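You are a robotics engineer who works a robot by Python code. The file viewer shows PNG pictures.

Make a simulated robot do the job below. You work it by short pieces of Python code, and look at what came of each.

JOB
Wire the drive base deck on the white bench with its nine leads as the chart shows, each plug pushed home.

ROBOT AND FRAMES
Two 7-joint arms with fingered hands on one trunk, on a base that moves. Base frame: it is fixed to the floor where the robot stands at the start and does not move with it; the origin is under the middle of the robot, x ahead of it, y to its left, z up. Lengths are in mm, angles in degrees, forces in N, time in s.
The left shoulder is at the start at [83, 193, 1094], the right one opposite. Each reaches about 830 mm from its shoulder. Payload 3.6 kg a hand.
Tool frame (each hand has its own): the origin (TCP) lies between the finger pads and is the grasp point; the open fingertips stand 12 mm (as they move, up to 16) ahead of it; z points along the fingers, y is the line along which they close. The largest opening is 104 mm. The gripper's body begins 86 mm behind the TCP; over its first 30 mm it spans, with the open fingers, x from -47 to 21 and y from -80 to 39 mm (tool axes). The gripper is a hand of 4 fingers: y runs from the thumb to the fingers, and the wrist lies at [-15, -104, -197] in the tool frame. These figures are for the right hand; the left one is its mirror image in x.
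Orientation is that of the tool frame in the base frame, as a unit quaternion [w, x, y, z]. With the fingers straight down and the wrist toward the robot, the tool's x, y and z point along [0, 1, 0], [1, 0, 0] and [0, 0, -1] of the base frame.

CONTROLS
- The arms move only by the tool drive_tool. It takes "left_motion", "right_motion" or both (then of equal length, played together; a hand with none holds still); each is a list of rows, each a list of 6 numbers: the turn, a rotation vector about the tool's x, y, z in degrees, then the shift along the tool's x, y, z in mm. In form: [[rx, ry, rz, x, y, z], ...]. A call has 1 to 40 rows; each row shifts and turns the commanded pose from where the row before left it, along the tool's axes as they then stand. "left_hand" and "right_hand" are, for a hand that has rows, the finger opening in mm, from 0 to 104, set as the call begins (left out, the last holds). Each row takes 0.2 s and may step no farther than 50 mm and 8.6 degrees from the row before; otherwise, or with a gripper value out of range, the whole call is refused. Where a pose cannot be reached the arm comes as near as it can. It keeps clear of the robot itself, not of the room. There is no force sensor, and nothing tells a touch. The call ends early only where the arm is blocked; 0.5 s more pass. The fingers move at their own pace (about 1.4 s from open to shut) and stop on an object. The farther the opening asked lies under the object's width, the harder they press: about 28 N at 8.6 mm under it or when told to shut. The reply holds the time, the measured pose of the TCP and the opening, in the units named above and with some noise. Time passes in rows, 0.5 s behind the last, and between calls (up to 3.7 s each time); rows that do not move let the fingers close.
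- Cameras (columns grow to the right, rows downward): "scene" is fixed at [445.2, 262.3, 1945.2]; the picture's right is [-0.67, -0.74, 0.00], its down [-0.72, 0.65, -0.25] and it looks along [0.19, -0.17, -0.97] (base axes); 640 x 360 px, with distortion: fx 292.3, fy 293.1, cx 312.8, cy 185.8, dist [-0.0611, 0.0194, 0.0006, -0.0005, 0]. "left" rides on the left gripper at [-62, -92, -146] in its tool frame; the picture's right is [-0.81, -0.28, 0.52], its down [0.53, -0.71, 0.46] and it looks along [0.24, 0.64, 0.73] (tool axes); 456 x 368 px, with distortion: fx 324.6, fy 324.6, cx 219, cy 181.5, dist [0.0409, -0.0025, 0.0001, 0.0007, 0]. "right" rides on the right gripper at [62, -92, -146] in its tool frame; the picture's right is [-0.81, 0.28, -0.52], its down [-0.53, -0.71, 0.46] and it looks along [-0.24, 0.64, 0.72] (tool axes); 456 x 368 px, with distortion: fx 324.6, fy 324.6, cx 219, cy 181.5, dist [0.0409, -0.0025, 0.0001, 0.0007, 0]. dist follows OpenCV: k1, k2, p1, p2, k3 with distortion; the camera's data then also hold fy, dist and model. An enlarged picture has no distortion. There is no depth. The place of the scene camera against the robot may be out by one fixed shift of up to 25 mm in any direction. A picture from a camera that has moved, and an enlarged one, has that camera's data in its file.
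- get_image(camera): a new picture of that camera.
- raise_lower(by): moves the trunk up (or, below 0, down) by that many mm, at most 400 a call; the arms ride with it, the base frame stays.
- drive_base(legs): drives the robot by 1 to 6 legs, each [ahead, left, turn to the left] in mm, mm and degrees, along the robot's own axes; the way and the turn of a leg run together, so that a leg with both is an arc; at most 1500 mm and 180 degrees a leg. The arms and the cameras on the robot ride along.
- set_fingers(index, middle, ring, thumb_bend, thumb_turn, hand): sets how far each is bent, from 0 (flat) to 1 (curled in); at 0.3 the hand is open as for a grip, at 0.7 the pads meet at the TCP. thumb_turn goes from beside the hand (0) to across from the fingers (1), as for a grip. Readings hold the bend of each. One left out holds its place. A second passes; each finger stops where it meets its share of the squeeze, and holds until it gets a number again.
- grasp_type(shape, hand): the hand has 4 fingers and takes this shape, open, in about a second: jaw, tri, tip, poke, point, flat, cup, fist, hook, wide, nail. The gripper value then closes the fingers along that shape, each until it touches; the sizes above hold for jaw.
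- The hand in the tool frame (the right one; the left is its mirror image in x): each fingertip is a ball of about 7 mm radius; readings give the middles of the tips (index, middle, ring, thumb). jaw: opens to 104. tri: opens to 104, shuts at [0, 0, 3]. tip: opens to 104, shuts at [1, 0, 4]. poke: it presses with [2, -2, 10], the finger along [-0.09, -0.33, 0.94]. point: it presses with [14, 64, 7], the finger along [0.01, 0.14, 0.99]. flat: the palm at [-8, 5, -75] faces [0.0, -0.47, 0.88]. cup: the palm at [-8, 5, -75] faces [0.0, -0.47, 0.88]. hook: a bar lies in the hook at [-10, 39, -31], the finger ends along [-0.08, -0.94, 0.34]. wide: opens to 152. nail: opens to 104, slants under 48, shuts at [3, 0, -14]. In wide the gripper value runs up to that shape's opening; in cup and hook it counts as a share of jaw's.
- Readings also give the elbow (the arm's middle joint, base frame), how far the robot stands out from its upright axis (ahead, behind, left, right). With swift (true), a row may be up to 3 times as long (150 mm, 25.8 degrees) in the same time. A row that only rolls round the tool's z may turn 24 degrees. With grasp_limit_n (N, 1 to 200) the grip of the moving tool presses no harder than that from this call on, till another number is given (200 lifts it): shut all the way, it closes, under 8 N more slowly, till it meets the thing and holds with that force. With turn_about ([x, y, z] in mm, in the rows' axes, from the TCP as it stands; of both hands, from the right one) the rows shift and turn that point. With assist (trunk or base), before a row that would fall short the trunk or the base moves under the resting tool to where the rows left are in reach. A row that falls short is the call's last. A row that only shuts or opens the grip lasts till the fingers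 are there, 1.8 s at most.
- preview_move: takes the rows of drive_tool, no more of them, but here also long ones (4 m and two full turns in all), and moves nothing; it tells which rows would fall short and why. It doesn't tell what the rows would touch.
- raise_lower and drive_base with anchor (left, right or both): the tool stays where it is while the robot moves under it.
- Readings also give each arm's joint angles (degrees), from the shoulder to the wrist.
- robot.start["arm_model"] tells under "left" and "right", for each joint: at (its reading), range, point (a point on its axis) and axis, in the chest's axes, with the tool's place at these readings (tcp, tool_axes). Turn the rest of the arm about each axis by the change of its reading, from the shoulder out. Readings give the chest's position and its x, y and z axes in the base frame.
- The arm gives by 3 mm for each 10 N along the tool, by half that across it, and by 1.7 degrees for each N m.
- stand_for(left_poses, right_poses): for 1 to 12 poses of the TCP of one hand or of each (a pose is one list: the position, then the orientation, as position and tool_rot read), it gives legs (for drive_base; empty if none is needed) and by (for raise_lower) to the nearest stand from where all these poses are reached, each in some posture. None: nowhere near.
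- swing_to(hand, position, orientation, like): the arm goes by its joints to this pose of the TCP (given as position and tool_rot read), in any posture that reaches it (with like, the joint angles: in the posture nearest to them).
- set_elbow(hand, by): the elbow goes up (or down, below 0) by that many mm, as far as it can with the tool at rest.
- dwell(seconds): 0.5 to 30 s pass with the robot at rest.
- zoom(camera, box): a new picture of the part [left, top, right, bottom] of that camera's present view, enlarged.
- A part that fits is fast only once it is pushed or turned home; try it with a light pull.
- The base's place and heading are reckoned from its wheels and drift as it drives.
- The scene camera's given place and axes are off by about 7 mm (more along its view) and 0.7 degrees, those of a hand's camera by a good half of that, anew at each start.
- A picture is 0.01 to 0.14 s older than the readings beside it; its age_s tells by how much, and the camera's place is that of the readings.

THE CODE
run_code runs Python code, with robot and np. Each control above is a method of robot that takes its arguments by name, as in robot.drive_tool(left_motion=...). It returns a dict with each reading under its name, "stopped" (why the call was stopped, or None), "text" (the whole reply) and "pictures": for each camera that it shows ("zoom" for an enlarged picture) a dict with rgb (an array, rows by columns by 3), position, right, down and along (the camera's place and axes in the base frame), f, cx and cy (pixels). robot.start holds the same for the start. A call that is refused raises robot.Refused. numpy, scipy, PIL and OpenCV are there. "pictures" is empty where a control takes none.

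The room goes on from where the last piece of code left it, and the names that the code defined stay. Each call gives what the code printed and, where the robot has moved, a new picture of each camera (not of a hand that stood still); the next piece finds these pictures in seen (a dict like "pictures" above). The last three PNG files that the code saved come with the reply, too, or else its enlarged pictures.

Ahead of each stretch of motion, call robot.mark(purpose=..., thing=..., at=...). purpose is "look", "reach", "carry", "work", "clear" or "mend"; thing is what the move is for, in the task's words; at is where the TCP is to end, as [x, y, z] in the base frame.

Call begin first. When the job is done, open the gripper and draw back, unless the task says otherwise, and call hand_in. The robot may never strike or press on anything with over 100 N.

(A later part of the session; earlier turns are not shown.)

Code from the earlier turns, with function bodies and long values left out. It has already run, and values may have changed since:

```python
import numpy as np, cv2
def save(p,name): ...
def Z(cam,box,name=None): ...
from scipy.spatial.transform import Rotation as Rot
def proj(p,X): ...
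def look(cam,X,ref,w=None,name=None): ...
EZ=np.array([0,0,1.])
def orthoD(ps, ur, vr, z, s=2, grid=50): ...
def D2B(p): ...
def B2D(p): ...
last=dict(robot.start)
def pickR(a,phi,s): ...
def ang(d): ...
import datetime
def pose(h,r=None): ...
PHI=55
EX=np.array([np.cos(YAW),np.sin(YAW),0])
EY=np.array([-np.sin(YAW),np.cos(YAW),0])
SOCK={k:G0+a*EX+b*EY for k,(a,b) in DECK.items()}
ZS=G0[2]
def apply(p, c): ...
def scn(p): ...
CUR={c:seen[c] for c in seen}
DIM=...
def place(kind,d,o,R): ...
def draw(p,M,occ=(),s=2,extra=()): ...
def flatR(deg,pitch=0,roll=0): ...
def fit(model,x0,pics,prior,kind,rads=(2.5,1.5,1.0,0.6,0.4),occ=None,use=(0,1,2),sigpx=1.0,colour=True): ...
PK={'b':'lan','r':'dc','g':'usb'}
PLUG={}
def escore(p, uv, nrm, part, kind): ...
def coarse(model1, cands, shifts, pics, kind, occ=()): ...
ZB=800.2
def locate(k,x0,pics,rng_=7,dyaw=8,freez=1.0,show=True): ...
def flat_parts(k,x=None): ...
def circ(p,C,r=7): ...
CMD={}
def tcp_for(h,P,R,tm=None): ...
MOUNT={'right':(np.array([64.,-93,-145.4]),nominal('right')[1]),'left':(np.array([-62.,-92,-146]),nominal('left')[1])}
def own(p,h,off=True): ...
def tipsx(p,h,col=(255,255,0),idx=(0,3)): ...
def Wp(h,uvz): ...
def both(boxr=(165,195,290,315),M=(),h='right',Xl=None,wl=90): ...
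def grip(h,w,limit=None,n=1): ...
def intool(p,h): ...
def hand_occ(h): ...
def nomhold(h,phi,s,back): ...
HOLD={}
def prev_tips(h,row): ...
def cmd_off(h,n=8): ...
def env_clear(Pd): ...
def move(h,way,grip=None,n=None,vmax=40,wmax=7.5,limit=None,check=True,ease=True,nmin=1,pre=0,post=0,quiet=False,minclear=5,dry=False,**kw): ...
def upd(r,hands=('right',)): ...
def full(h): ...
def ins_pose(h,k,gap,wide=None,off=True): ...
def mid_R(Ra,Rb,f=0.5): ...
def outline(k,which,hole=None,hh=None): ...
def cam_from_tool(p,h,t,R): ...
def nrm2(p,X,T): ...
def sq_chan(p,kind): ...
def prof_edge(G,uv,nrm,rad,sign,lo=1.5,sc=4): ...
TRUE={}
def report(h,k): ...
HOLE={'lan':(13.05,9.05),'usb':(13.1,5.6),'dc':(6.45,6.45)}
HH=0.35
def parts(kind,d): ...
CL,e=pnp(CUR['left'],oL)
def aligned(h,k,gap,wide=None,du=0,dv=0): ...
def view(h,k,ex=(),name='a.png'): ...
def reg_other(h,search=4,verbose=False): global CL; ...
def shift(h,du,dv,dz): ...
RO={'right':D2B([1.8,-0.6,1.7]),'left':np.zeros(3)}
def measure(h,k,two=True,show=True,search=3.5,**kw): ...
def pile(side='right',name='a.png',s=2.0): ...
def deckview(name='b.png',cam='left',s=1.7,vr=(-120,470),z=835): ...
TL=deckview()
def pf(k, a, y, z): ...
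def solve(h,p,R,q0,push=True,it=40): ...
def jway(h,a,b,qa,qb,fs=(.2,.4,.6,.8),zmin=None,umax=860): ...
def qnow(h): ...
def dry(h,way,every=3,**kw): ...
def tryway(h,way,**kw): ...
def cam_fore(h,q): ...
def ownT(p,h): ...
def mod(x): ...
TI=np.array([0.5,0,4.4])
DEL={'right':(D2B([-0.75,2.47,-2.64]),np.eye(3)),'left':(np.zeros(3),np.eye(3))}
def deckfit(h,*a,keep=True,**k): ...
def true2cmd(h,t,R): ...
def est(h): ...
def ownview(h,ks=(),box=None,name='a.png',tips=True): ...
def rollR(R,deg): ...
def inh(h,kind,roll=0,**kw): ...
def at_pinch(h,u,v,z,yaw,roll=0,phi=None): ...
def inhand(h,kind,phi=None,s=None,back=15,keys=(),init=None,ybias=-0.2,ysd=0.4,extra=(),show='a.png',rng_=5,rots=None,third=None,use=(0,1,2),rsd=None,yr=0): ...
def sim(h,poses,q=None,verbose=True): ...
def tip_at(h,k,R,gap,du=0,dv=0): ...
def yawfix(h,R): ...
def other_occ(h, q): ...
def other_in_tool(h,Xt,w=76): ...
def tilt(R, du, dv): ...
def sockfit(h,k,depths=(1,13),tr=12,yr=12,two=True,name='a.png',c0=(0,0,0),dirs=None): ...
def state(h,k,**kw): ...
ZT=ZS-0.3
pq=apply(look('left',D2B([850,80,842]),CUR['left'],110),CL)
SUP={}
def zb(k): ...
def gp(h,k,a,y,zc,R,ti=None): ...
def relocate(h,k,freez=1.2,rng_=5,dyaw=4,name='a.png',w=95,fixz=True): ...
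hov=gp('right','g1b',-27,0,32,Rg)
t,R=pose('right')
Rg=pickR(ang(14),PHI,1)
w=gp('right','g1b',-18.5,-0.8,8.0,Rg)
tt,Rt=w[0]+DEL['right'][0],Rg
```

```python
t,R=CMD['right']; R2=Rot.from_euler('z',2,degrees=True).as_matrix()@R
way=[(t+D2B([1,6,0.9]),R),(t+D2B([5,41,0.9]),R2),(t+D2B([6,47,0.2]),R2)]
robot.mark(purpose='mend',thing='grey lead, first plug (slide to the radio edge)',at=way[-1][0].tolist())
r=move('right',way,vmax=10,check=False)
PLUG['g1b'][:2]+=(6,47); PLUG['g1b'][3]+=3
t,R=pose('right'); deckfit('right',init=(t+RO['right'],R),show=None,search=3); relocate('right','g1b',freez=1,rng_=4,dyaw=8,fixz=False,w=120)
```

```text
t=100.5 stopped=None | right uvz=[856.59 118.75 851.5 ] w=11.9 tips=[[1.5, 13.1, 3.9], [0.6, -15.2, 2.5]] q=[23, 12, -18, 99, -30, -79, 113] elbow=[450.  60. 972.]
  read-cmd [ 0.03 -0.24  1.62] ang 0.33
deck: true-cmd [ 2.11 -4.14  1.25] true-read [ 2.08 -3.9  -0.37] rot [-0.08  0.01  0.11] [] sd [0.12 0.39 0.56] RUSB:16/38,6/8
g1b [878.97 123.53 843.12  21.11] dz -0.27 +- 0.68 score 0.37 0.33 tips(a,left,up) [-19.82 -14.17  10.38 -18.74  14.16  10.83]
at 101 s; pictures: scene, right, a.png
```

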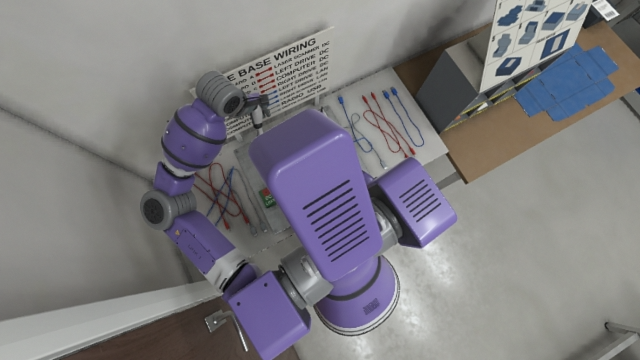

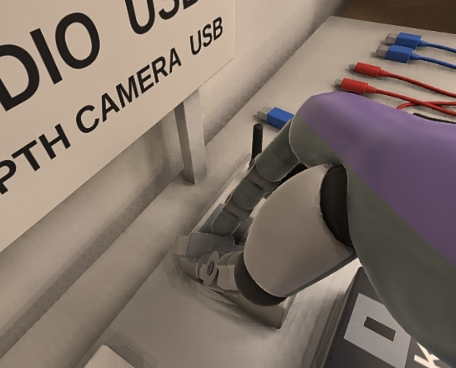

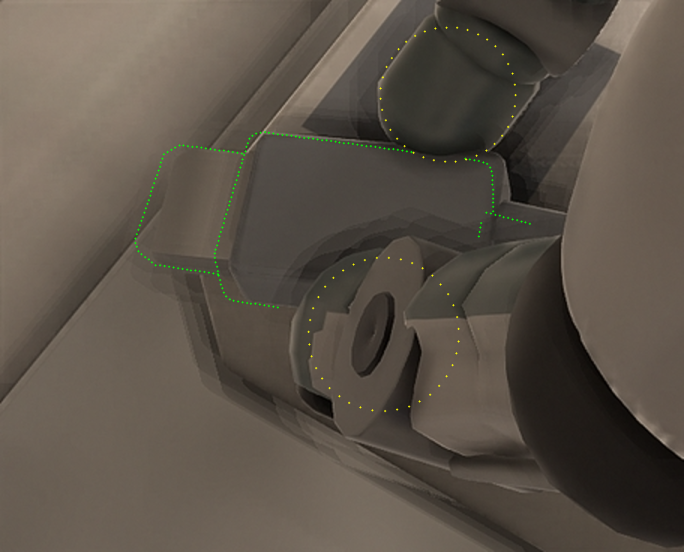

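```python
DEL['right']=(D2B([0.3,1.3,0.2]),np.eye(3))
t,R=CMD['right']; piv=t+R@np.array([0,15,4.]); R2=rollR(Rot.from_euler('z',4,degrees=True).as_matrix()@R,-12); t2=piv+R2@R.T@(t-piv)+D2B([0.5,1.0,-0.9])
r=move('right',[(t2,R2)],grip=23,pre=2,nmin=3,check=False)
PLUG['g1b']=np.array([876,128.5,ZT+4.6,23])
def enh(p):
    a=p['rgb'].astype(np.float32); lo,hi=np.percentile(a,1),np.percentile(a,97); p['rgb']=np.clip((a-lo)/(hi-lo)*230,0,255).astype(np.uint8); return p
_Z=Z
def Z(cam,box,name=None):
    p=_Z(cam,box,name)
    if cam!='scene' and p['rgb'].mean()<85: p=enh(dict(p))
    return p
relocate('right','g1b',freez=1,rng_=5,dyaw=12,fixz=False,w=110)
```

```text
t=102.8 stopped=None | right uvz=[857.56 119.41 848.  ] w=22.9 tips=[[-0.2, 18.2, 4.5], [0.1, -19.8, 3.1]] q=[22, 13, -24, 96, -41, -77, 114] elbow=[447.  59. 972.]
  read-cmd [ 1.56 -0.41  2.21] ang 0.46
g1b [871.04 134.66 844.97  35.98] dz 1.58 +- 0.46 score 0.51 0.48 tips(a,left,up) [-22.72 -20.83   5.87 -12.89  15.23  -1.09]
at 103 s; pictures: scene, right, a.png
```

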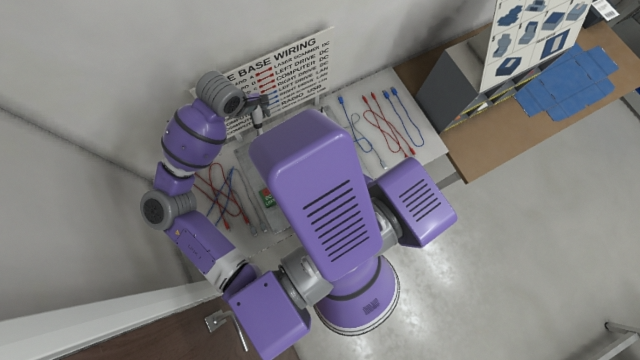

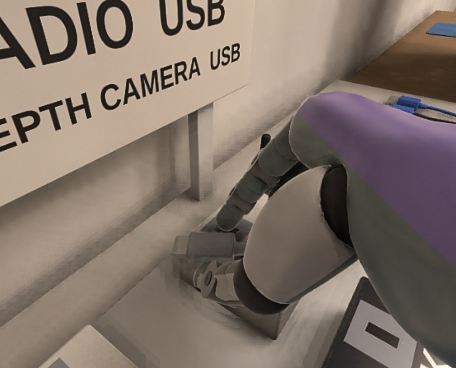

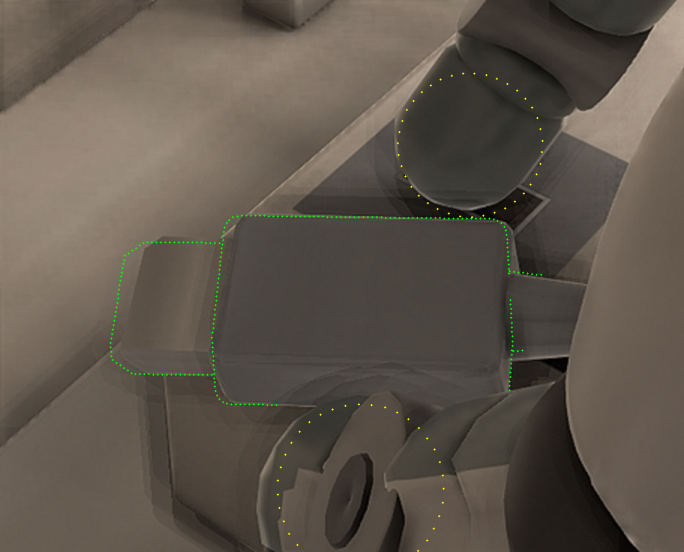

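```python
names=['Z','look','full','save','up','proj','ray','tri','orthoD','tiles','pile','deckview','scn','apply','pose','qnow','upd','cmd_off','est','true2cmd','TRUE','move','shift','grip','dry','tryway','sim','list_sols','all_sols','solve','best_margin','table','cam_fore','mid_R','rollR','tilt','yawfix','pickR','insR','ang','at_pinch','gp','locate','relocate','ownview','flat_parts','inh','inhand','deckfit','measure','report','view','aligned','ins_pose','tip_at','other_in_tool','reg_other','sockfit','state','sgn']
print(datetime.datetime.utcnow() if hasattr(datetime,'datetime') else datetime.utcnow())
save(full('right'),'c.png')
ownview('right',['g1b'],name='a.png')
deckview('b.png')
```

```text
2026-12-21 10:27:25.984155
at 103 s; pictures: c.png, a.png, b.png
```

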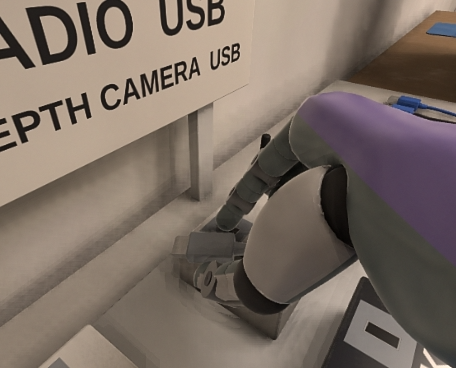

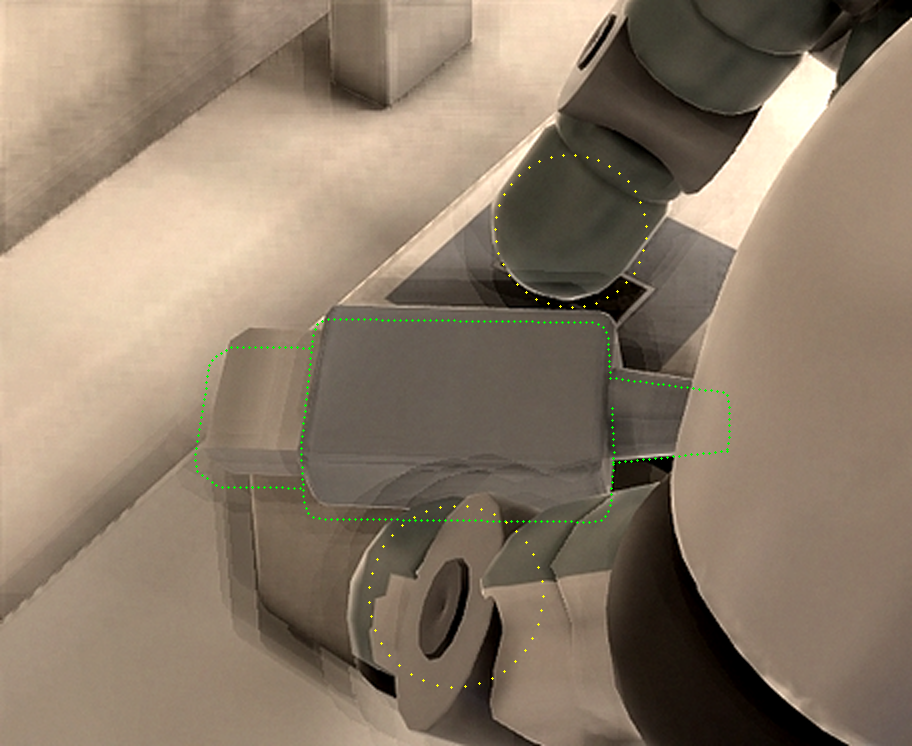

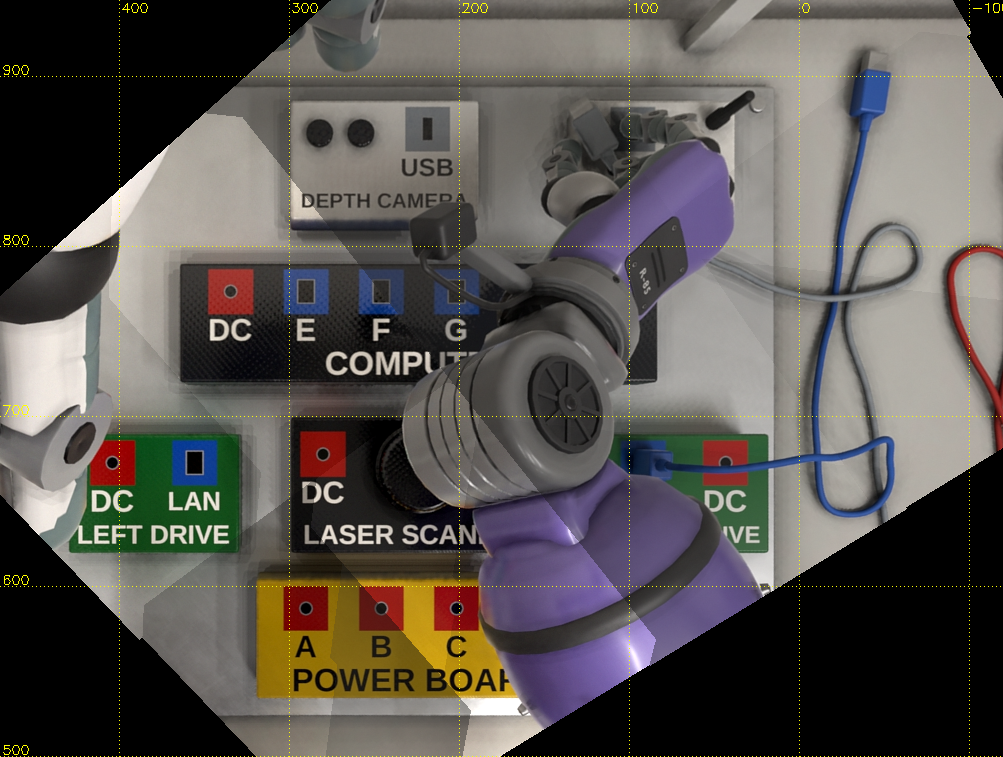

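```python
h='right'
x=PLUG['g1b'].copy(); x[:2]+= -1.3*np.array([np.cos(np.radians(35)),np.sin(np.radians(35))])+1.2*np.array([np.sin(np.radians(35)),-np.cos(np.radians(35))]); PLUG['g1b']=x
relocate(h,'g1b',freez=0.3,rng_=0.6,dyaw=2,fixz=False)
tt,Rt=est(h); print(B2D(tt), B2D(Rt[:,1]), np.degrees(np.arctan2(*B2D(Rt[:,1])[[1,0]]))+90)
q=look('left',D2B([862,128,843]),apply(full('left'),CL)); save(q,'b.png')
```

```text
g1b [871.09 133.06 843.55  36.51] dz 0.16 +- 0.24 score 0.73 0.47 tips(a,left,up) [-22.   -19.31   7.3  -11.84  16.67   0.33]
[856.3  121.12 845.99] [ 0.33 -0.92  0.22] 19.891311924314465
at 103 s; pictures: a.png, b.png
```

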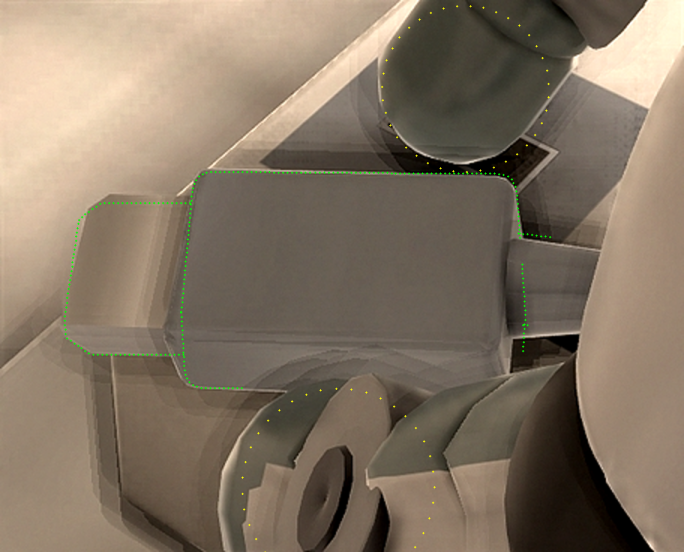

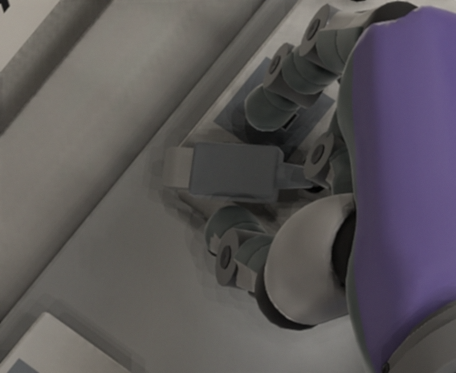

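```python
h='right'
R=rollR(pickR(ang(35),PHI,1),-10)
tgt=gp(h,'g1b',-15.8,1.2,4.2,R)
print(B2D(tgt[0]-CMD[h][0]))
robot.mark(purpose='mend',thing='grey lead plug for RADIO USB',at=tgt[0].tolist())
r=move(h,[tgt],n=3,post=1,minclear=-20)
relocate(h,'g1b',freez=0.3,rng_=1.5,dyaw=4,fixz=False)
q=look('left',D2B([862,128,843]),apply(full('left'),CL)); save(q,'b.png')
```

```text
[0.03 0.36 0.46]
right rows 3 max err 0.0 min clear 25 (sphere 9) min margin 40 end [ 19.  23. -24. 102. -28. -64. 108.] elbow [431.   5. 983.]
t=104.0 stopped=None | right uvz=[856.17 120.8  849.9 ] w=22.9 tips=[[-0.2, 18.2, 4.5], [0.1, -19.8, 3.1]] q=[19, 23, -24, 102, -28, -65, 108] elbow=[430.   4. 983.]
  read-cmd [0.13 0.62 3.65] ang 0.24
g1b [872.31 130.89 843.72  33.91] dz 0.33 +- 0.26 score 0.67 0.56 tips(a,left,up) [-15.74 -17.43   6.76 -17.01  20.21   1.46]
at 104 s; pictures: scene, right, a.png, b.png
```

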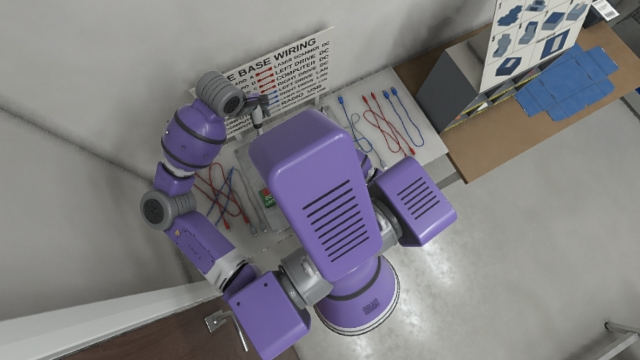

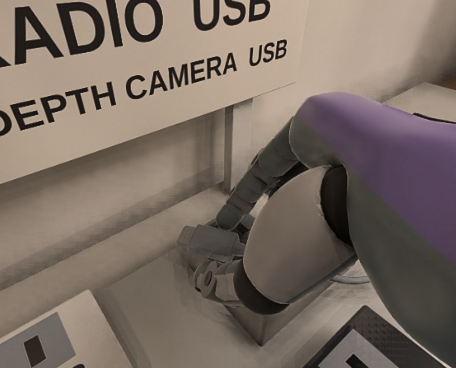

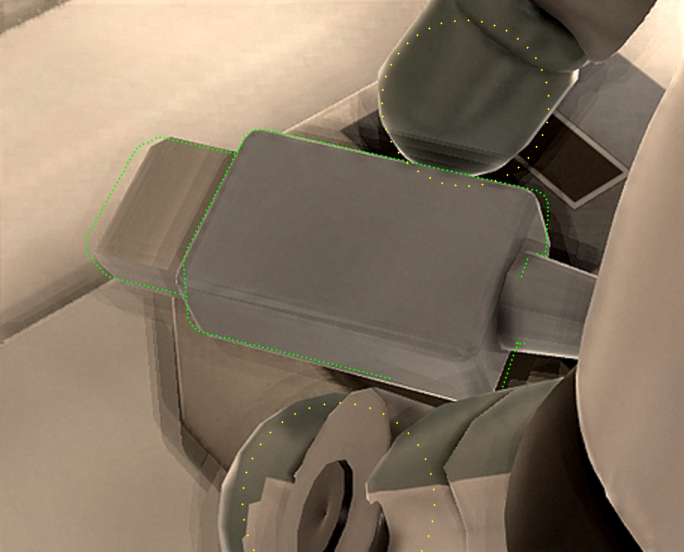

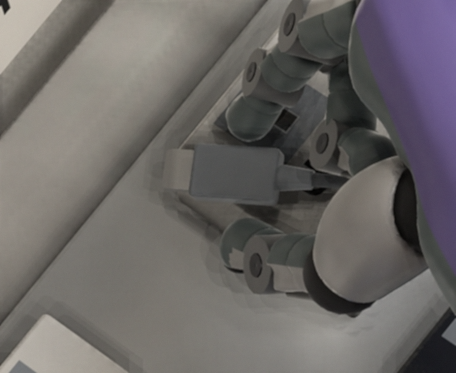

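```python
h='right'
t,R=CMD[h]; yv=R[:,1].copy(); yv[2]=0; yv/=np.linalg.norm(yv)
r=move(h,[(t+yv*1.6+ang(35)*0.6+EZ*0.5,R)],n=1,grip=6,limit=8,post=4,minclear=-20)
inh(h,'usb',roll=10)
q=look('left',D2B([862,128,843]),apply(full('left'),CL)); save(q,'b.png')
```

```text
right rows 1 max err 0.0 min clear 23 (sphere 9) min margin 42 end [ 19.  24. -24. 102. -27. -64. 108.] elbow [433.   4. 985.]
t=105.5 stopped=None | right uvz=[858.37 121.06 849.  ] w=11.8 tips=[[0.8, 13.1, 4.7], [-0.8, -13.6, 2.7]] q=[19, 23, -24, 102, -28, -65, 108] elbow=[434.   3. 982.]
  read-cmd [0.93 1.84 2.25] ang 0.40
inhand x [ 1.57 -0.57  1.03 -0.46 -7.76  1.83] inl 0.69 tip [18.27 -0.06 21.7 ] centre-mid [-0.62  0.81] back 16.7
  tips in plug axes [-14.99  13.93  -0.57 -18.37 -12.68  -1.05]
at 105 s; pictures: scene, right, a.png, b.png
```

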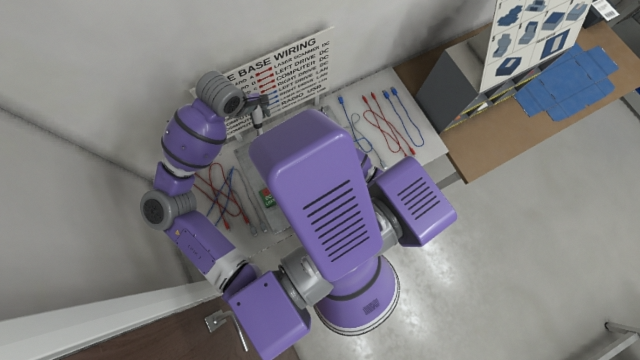

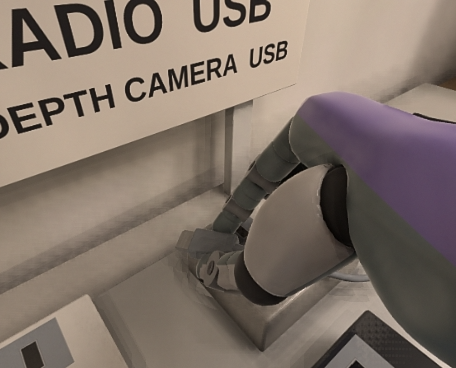

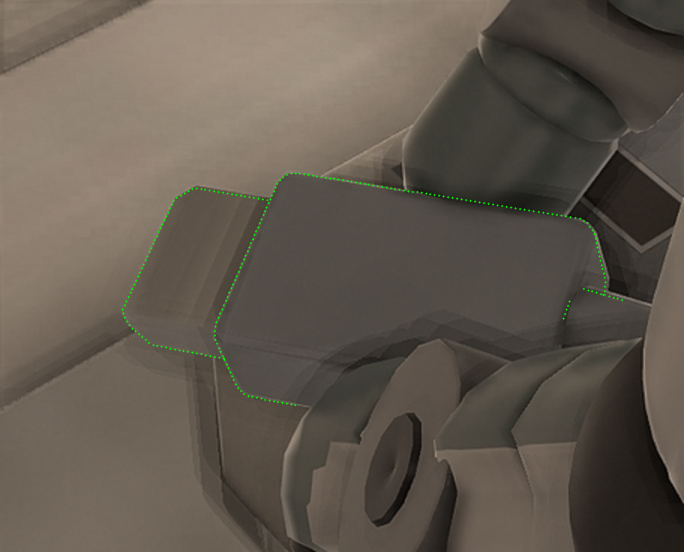

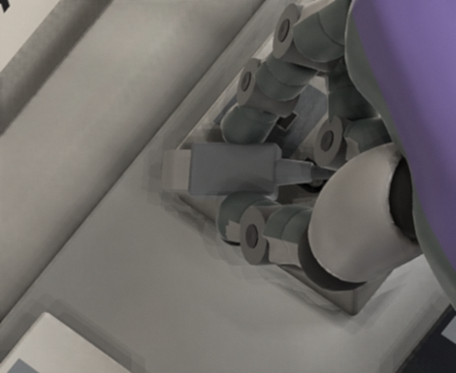

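```python
h='right'
r=grip(h,6,limit=200,n=2)
inh(h,'usb',init=True)
print(HOLD[h]['R'])
for gap in (25,7):
    t,R=aligned(h,'RUSB',gap); print(B2D(t), 'cam', B2D(t+R@MOUNT[h][0]), 'z axis',B2D(R[:,2]))
t0,R0=CMD[h]; tA,RA=aligned(h,'RUSB',9)
way=[(t0+EZ*22+D2B([0,-3,0]),R0),(tA+EZ*22,mid_R(R0,RA,0.75)),(tA,RA)]
dry(h,way)
```

```text
t=106.2 stopped=None | right uvz=[858.25 121.13 849.  ] w=11.1 tips=[[1.7, 12.1, 4.0], [-0.8, -13.6, 2.7]] q=[19, 23, -24, 102, -28, -65, 108] elbow=[434.   3. 982.]
inhand x [ 1.03 -0.7   0.43 -0.44 -8.33  1.27] inl 0.8 tip [18.46 -0.93 20.72] centre-mid [-0.72  0.28] back 16.1
  tips in plug axes [-14.43  13.54  -0.6  -17.7  -12.09   0.05]
[[ 0.73 -0.01 -0.69]
 [ 0.02  1.    0.  ]
 [ 0.69 -0.02  0.73]]
[869.3  100.48 891.49] cam [778.15 250.57 946.74] z axis [-0.02 -0.73 -0.69]
[869.3  100.48 873.49] cam [778.15 250.57 928.74] z axis [-0.02 -0.73 -0.69]
right rows 15 max err 0.0 min clear 11 (sphere 9) min margin 20 end [ 50.  24. -52.  86. -15. -95.  30.] elbow [ 568.   26. 1040.]
[857. 117. 867.] [ 19.  25. -23. 105. -25. -67. 106.] 0.0 30 [435.  -2. 987.]
[861. 109. 885.] [ 27.  29. -28. 107. -18. -78.  87.] 0.0 42 [ 473.  -16. 1004.]
[866. 103. 894.] [ 36.  30. -34. 104. -14. -86.  69.] 0.0 40 [ 511.  -15. 1020.]
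[869. 101. 897.] [ 44.  29. -41.  98. -12. -92.  52.] 0.0 24 [ 542.   -4. 1033.]
[869. 100. 889.] [ 49.  26. -48.  91. -14. -95.  37.] 0.0 14 [ 562.   14. 1040.]
every row is in reach
at 106 s; pictures: scene, a.png
```

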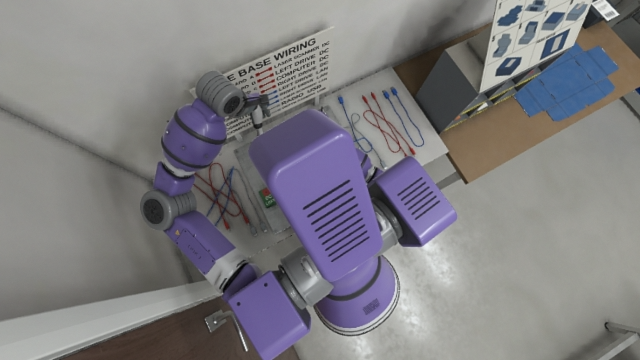

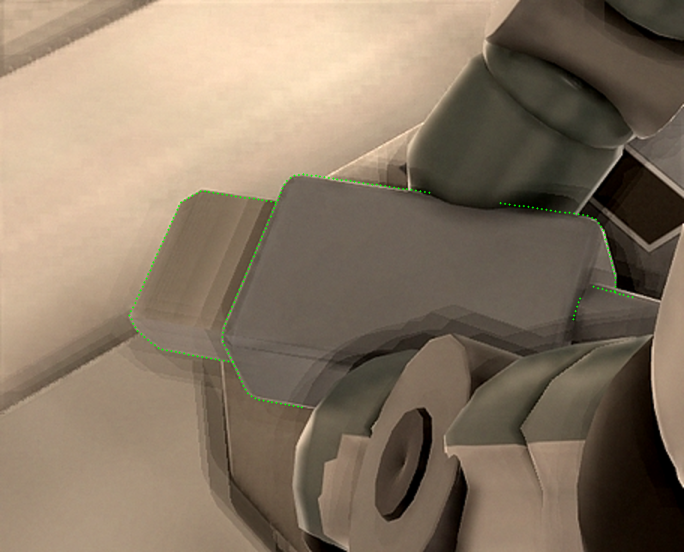

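```python
h='right'
robot.mark(purpose='carry',thing='grey lead plug to RADIO USB',at=tA.tolist())
r=move(h,way,post=1)
full(h); inh(h,'usb',init=True)
measure(h,'RUSB')
```

```text
right rows 15 max err 0.0 min clear 11 (sphere 9) min margin 20 end [ 50.  24. -52.  86. -15. -95.  30.] elbow [ 568.   26. 1040.]
t=109.7 stopped=None | right uvz=[869.34 101.16 877.5 ] w=11.7 tips=[[1.7, 12.1, 4.0], [-0.8, -13.6, 2.7]] q=[52, 25, -54, 86, -13, -95, 32] elbow=[ 571.   22. 1046.]
  read-cmd [0.05 0.67 2.01] ang 0.47
inhand x [ 1.34 -0.33  0.69  1.07 -3.23  1.14] inl 0.86 tip [19.96 -0.61 19.5 ] centre-mid [-0.36  0.61] back 16.4
  tips in plug axes [-14.73  13.16  -1.14 -18.01 -12.47  -0.1 ]
Traceback (most recent call last):
  File "code52", line 4, in measure
    H=HOLD[h]; t,R=pose(h); deckfit(h,main=k,init=(t+RO[h],R),show=None,search=search)
                            ~~~~~~~^^^^^^^^^^^^^^^^^^^^^^^^^^^^^^^^^^^^^^^^^^^^^^^^^^^
  File "code64", line 5, in deckfit
    t,R=_deckfit(h,*a,**k)
        ~~~~~~~~^^^^^^^^^^
  File "code43", line 38, in deckfit
    X,_=outline(k,'sq'); c=(X-ref['position'])@ref['along']
        ~~~~~~~^^^^^^^^
  File "code43", line 4, in outline
    C=SOCK[k]; kind=KIND[k]; a,b=(26,26) if which=='sq' else (hole or HOLE)[kind]; C=C+EZ*(0 if which=='sq' else (HH if hh is None else hh))
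      ~~~~^^^
KeyError: 'Z'
at 110 s; pictures: scene, right, a.png
```

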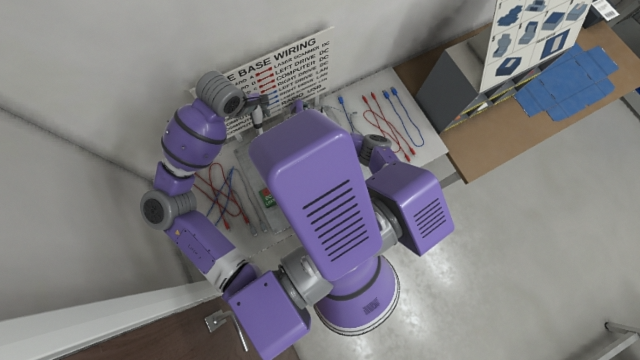

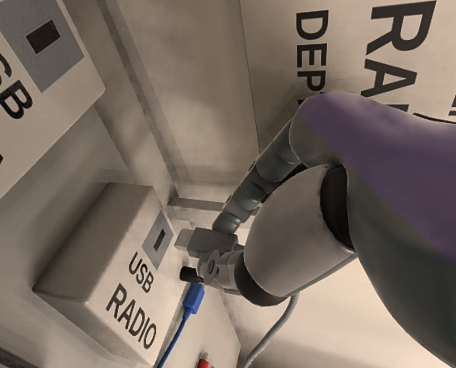

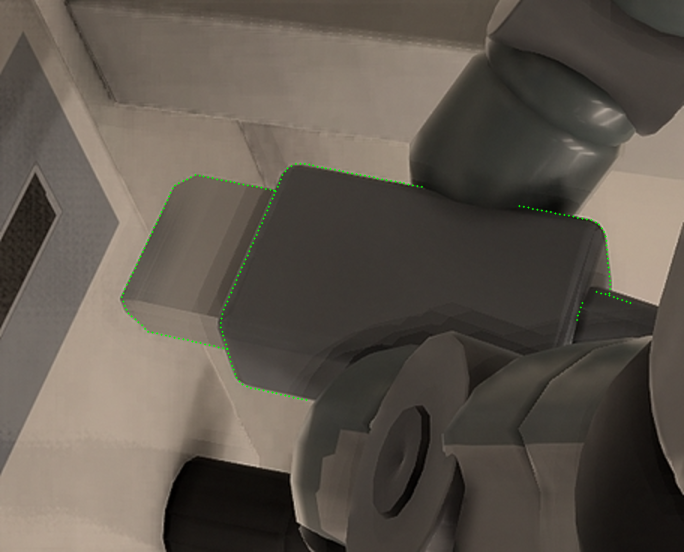

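```python
names=list(SOCK.keys()); print(names)
measure(h,'RUSB')
```

```text
['A', 'B', 'C', 'D', 'LDC', 'LLAN', 'SDC', 'SLAN', 'RLAN', 'RDC', 'CDC', 'E', 'F', 'G', 'H', 'K', 'DUSB', 'RUSB']
deck: true-cmd [2.55 0.94 3.58] true-read [2.5  0.27 1.57] rot [0.08 0.5  0.02] [] sd [0.02 0.06 0.04] DUSB:23/33,28/32 RUSB:42/48,28/32
  TIP rel RUSB [ 2.36  1.74 12.13] front z 21.03 tilt u,v -0.5 5.5 yaw -1.7
inhand x [ 1.26 -0.53  0.39  1.11 -3.42  1.33] inl 0.74 tip [20.02 -0.73 19.27] centre-mid [-0.56  0.31] back 16.3
  TIP rel RUSB [ 2.24  1.95 12.25] front z 21.16 tilt u,v -0.3 5.3 yaw -1.8
at 110 s; pictures: a.png
```

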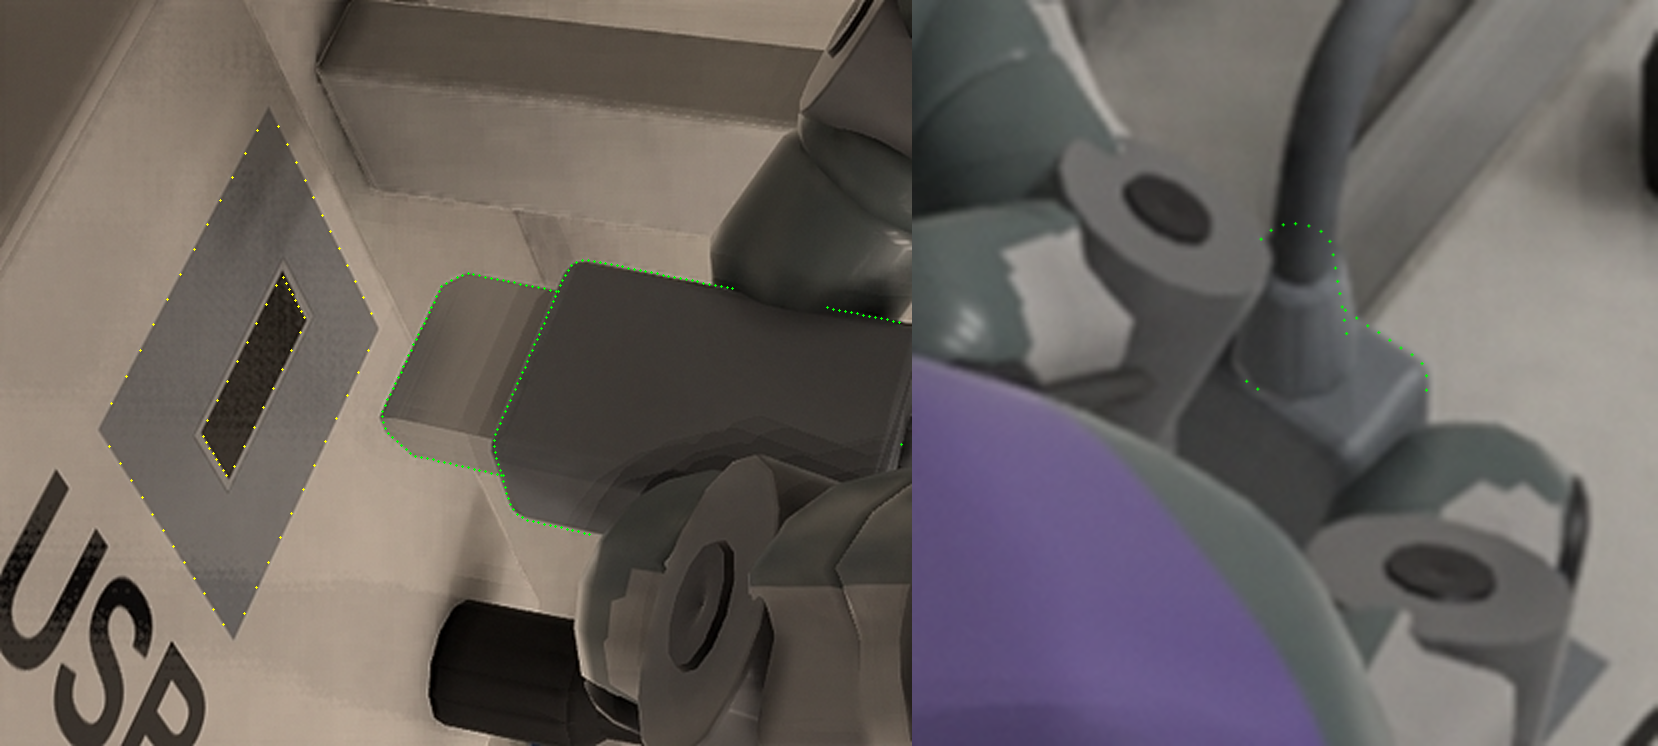

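```python
h='right'; k='RUSB'
tA,RA=aligned(h,k,1.5); print('cam',B2D(tA+RA@MOUNT[h][0]))
robot.mark(purpose='work',thing='grey plug into RADIO USB',at=aligned(h,k,-9)[0].tolist())
r=move(h,[(tA,RA)],n=3,post=1)
measure(h,k)
```

```text
cam [770.74 252.78 905.31]
right rows 3 max err 0.0 min clear 13 (sphere 9) min margin 20 end [ 50.  23. -56.  83. -19. -94.  30.] elbow [ 568.   32. 1037.]
t=110.8 stopped=None | right uvz=[867.36 100.86 865.8 ] w=11.7 tips=[[1.7, 12.1, 4.0], [-0.8, -13.6, 2.7]] q=[52, 24, -58, 83, -16, -95, 32] elbow=[ 575.   26. 1043.]
  read-cmd [ 0.54 -0.27  1.18] ang 0.57
deck: true-cmd [3.27 0.72 3.27] true-read [2.73 0.99 2.09] rot [-0.    0.41 -0.09] [] sd [0.04 0.12 0.05] DUSB:30/30,32/32 RUSB:34/41,20/24
  TIP rel RUSB [ 0.8  -0.17  1.18] front z 10.12 tilt u,v 0.1 0.1 yaw 0.1
inhand x [ 1.48 -0.45  0.48  1.33 -3.95  1.74] inl 0.74 tip [20.   -0.48 19.64] centre-mid [-0.5   0.38] back 16.5
  TIP rel RUSB [ 1.05 -0.47  0.96] front z 9.90 tilt u,v 0.6 -0.4 yaw -0.2
at 111 s; pictures: scene, right, a.png
```

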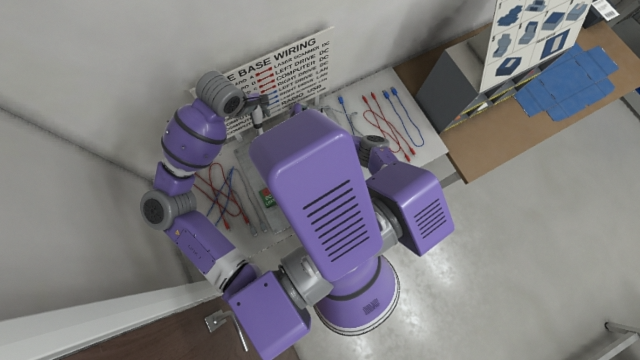

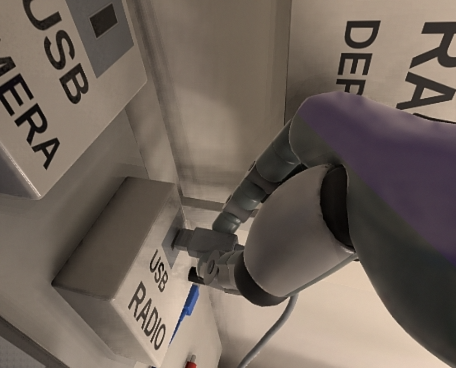

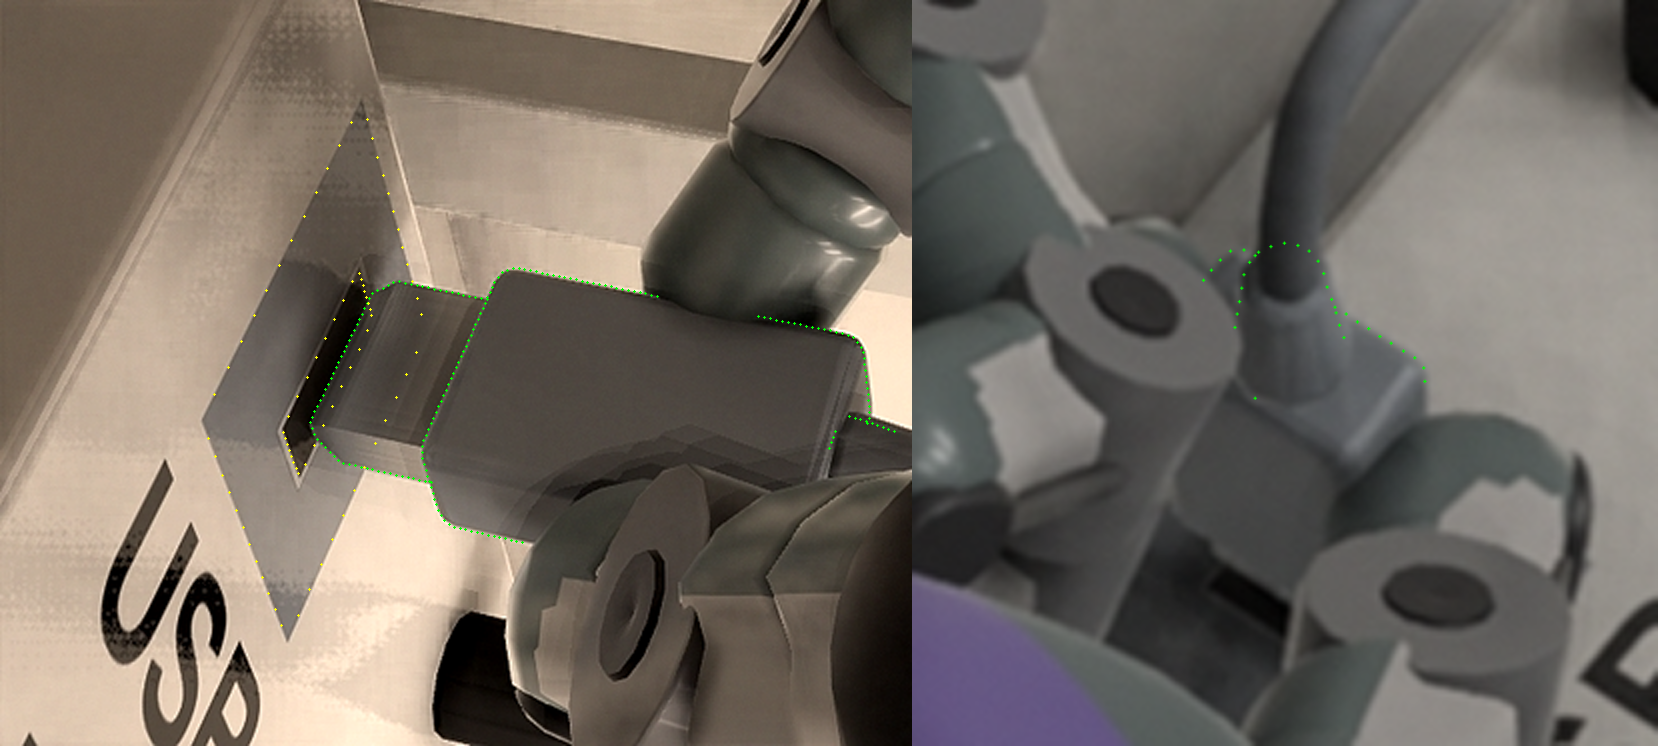

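```python
h='right'; k='RUSB'
r=move(h,[shift(h,-0.9,0.3,-0.5),shift(h,-0.9,0.3,-5.2)],n=3,post=1,vmax=3)
measure(h,k)
```

```text
right rows 3 max err 0.0 min clear 16 (sphere 9) min margin 20 end [ 51.  23. -57.  82. -18. -94.  32.] elbow [ 568.   32. 1038.]
t=112.5 stopped=None | right uvz=[867.32 102.6  863.8 ] w=10.8 tips=[[2.9, 12.8, 4.3], [0.3, -12.3, 1.9]] q=[52, 24, -58, 82, -17, -94, 33] elbow=[ 572.   29. 1042.]
  read-cmd [1.4  1.18 4.38] ang 0.42
deck: true-cmd [2.73 0.91 4.27] true-read [ 1.33 -0.27 -0.11] rot [-0.11  0.57 -0.14] [] sd [0.04 0.13 0.05] DUSB:30/30,32/32 RUSB:34/41,16/20
  TIP rel RUSB [-0.35 -0.2  -3.22] front z 5.72 tilt u,v 0.7 -0.9 yaw -0.2
inhand x [-0.2  -0.6   1.8  -2.61 -5.09  1.47] inl 0.6 tip [18.71  0.26 19.88] centre-mid [-0.6   1.81] back 14.9
  TIP rel RUSB [ 0.43 -1.17 -2.37] front z 6.57 tilt u,v 0.4 -2.0 yaw 3.7
at 113 s; pictures: scene, right, a.png
```

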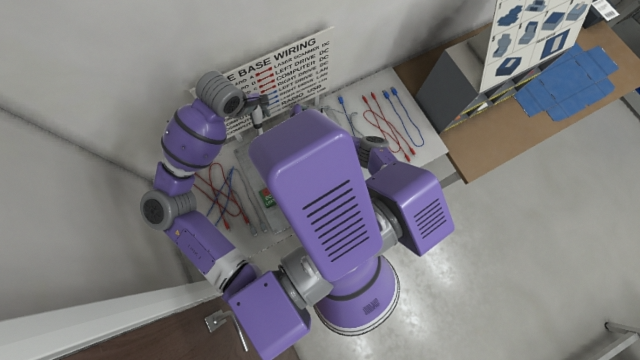

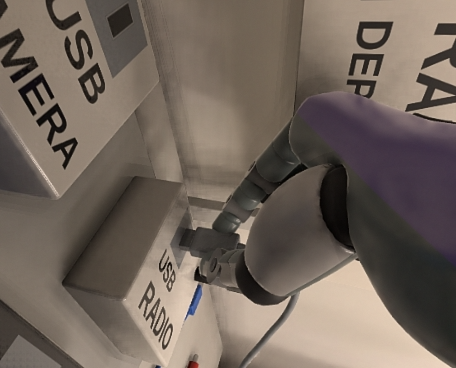

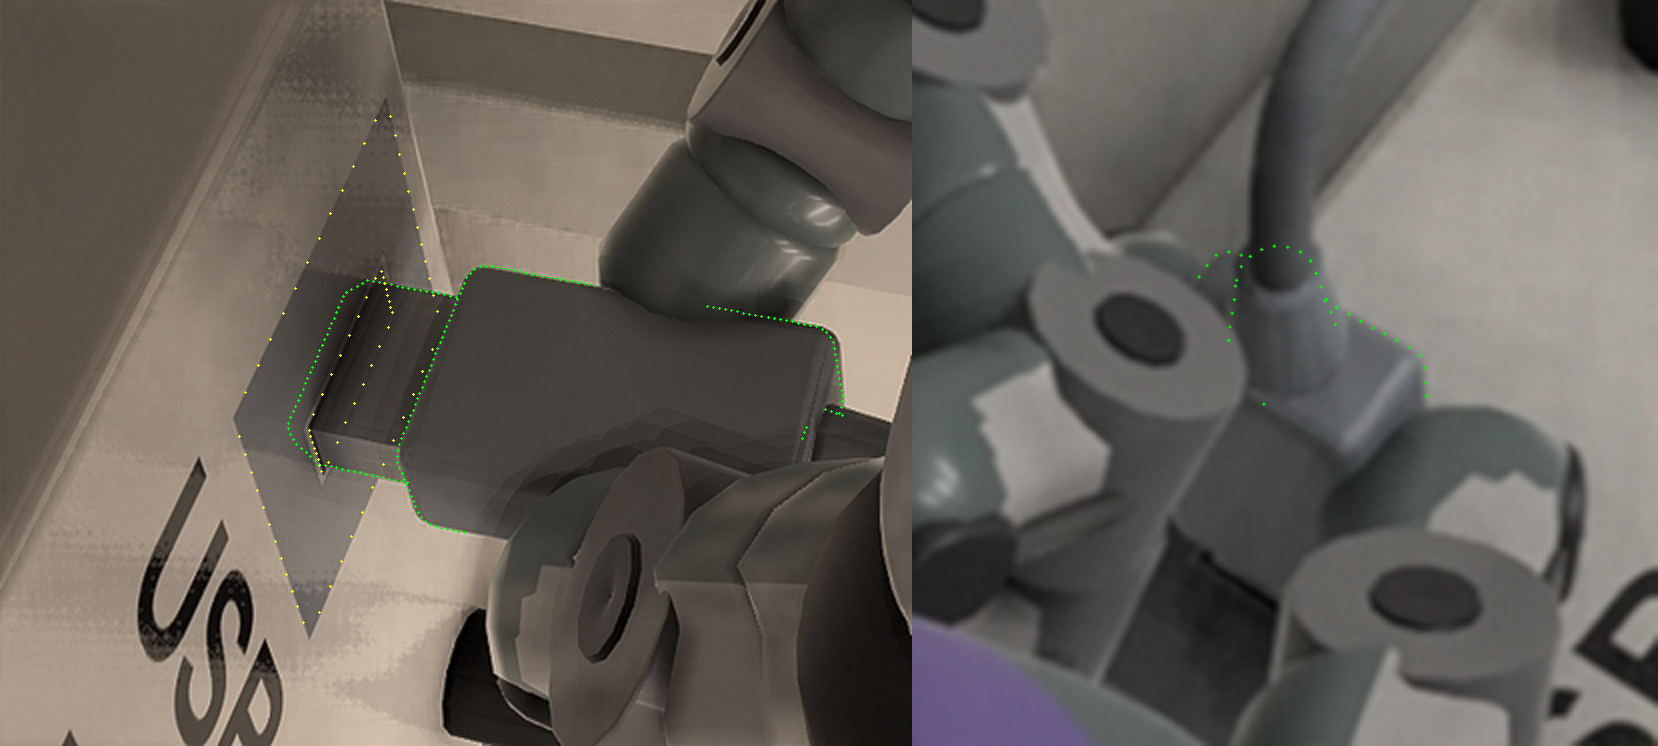

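```python
x=state(h,k,depths=(1,5),tr=6,yr=6)
t,R=TRUE[h]; ref=cam_from_tool(full(h),h,t,R); u,v=proj(ref,SOCK[k]+EZ*3)
p=Z(h,[u-38,v-31,u+38,v+31]); im=p['rgb'].astype(float); im=np.clip((im/160)**0.7*255,0,255).astype(np.uint8); save(im,'b.png')
```

```text
deck: true-cmd [2.73 0.91 4.27] true-read [ 1.33 -0.27 -0.11] rot [-0.11  0.58 -0.14] [] sd [0.04 0.13 0.05] DUSB:30/30,32/32 RUSB:34/40,16/20
  TIP rel RUSB [ 0.43 -1.16 -2.37] front z 6.57 tilt u,v 0.4 -2.0 yaw 3.7
in RUSB: off -0.4 0.2 depth 2.19 (of 8.9) tilt -1.4 0.9 yaw -0.2 inl 0.70 tips in plug axes [-12.99  13.21  -1.72 -16.4  -11.9   -1.46]
at 113 s; pictures: a.png, b.png
```

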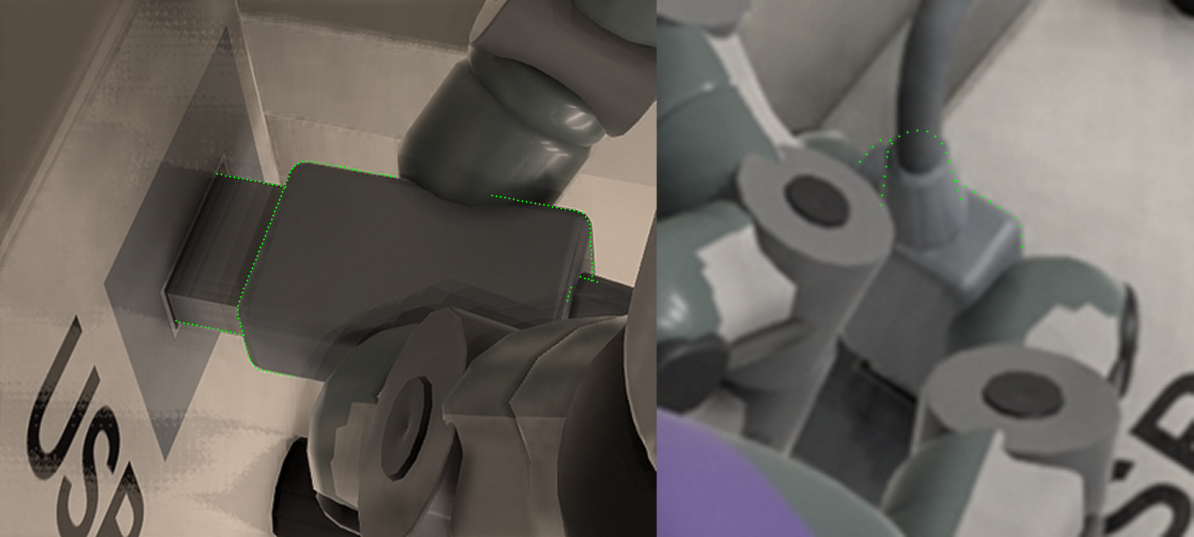

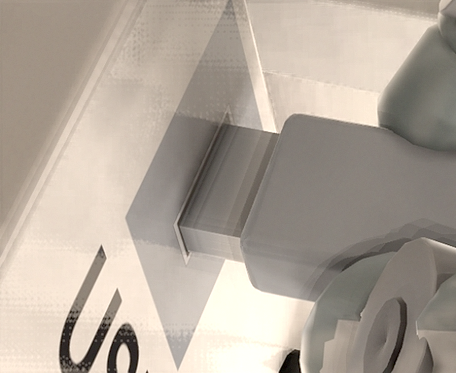

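```python
acc=[]
for i in range(6):
    p=Z(h,[u-22,v-22,u+22,v+22]); acc.append(p['rgb'].astype(float))
print(acc[0].shape, p['f'])
im=np.mean(acc,0); im=np.clip((im/130)**0.8*255,0,255).astype(np.uint8)
pp=cam_from_tool(p,h,t,R); pp['rgb']=im
H=HOLD[h]; PW=[V@R.T+t for V in place('usb',DIM['usb'],H['o'],H['R'])]
s=900/im.shape[0]
a=cv2.resize(im,None,fx=s,fy=s,interpolation=cv2.INTER_CUBIC)
b=a.copy()
def dots(b,X,col):
    for q in proj(pp,X): cv2.circle(b,(int((q[0]+.5)*s),int((q[1]+.5)*s)),2,col,-1)
dots(b,outline(k,'hole')[0],(255,255,0))
cs=np.array([SOCK[k]+EX*i*5.9+EY*j*2.24+EZ*z for i in(1,-1) for j in(1,-1) for z in np.arange(0.2,6,0.7)]); dots(b,cs,(0,255,0))
save(np.hstack([a,b]),'a.png'); print(HOLE,HH)
```

```text
(373, 456, 3) 2754.8
{'lan': (13.05, 9.05), 'usb': (13.1, 5.6), 'dc': (6.45, 6.45)} 0.35
at 113 s; pictures: none, as the robot has not moved
```

View a.png

```text
The path a.png is not an absolute path, it should start with `/`. Maybe you meant /a.png?
```

```python
import os; print(os.getcwd(), os.listdir('.'))
save(np.hstack([a,b]),'d.png')
```

```text
/workdir/runs/start0 ['now.json', '.link', '.new', 'a.png', '.mark', 'c.png', 'scene.png', '.shown', 'printed.txt', 'left.png', 'pics', 'b.png', 'right.png']
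at 113 s; pictures: none, as the robot has not moved
```

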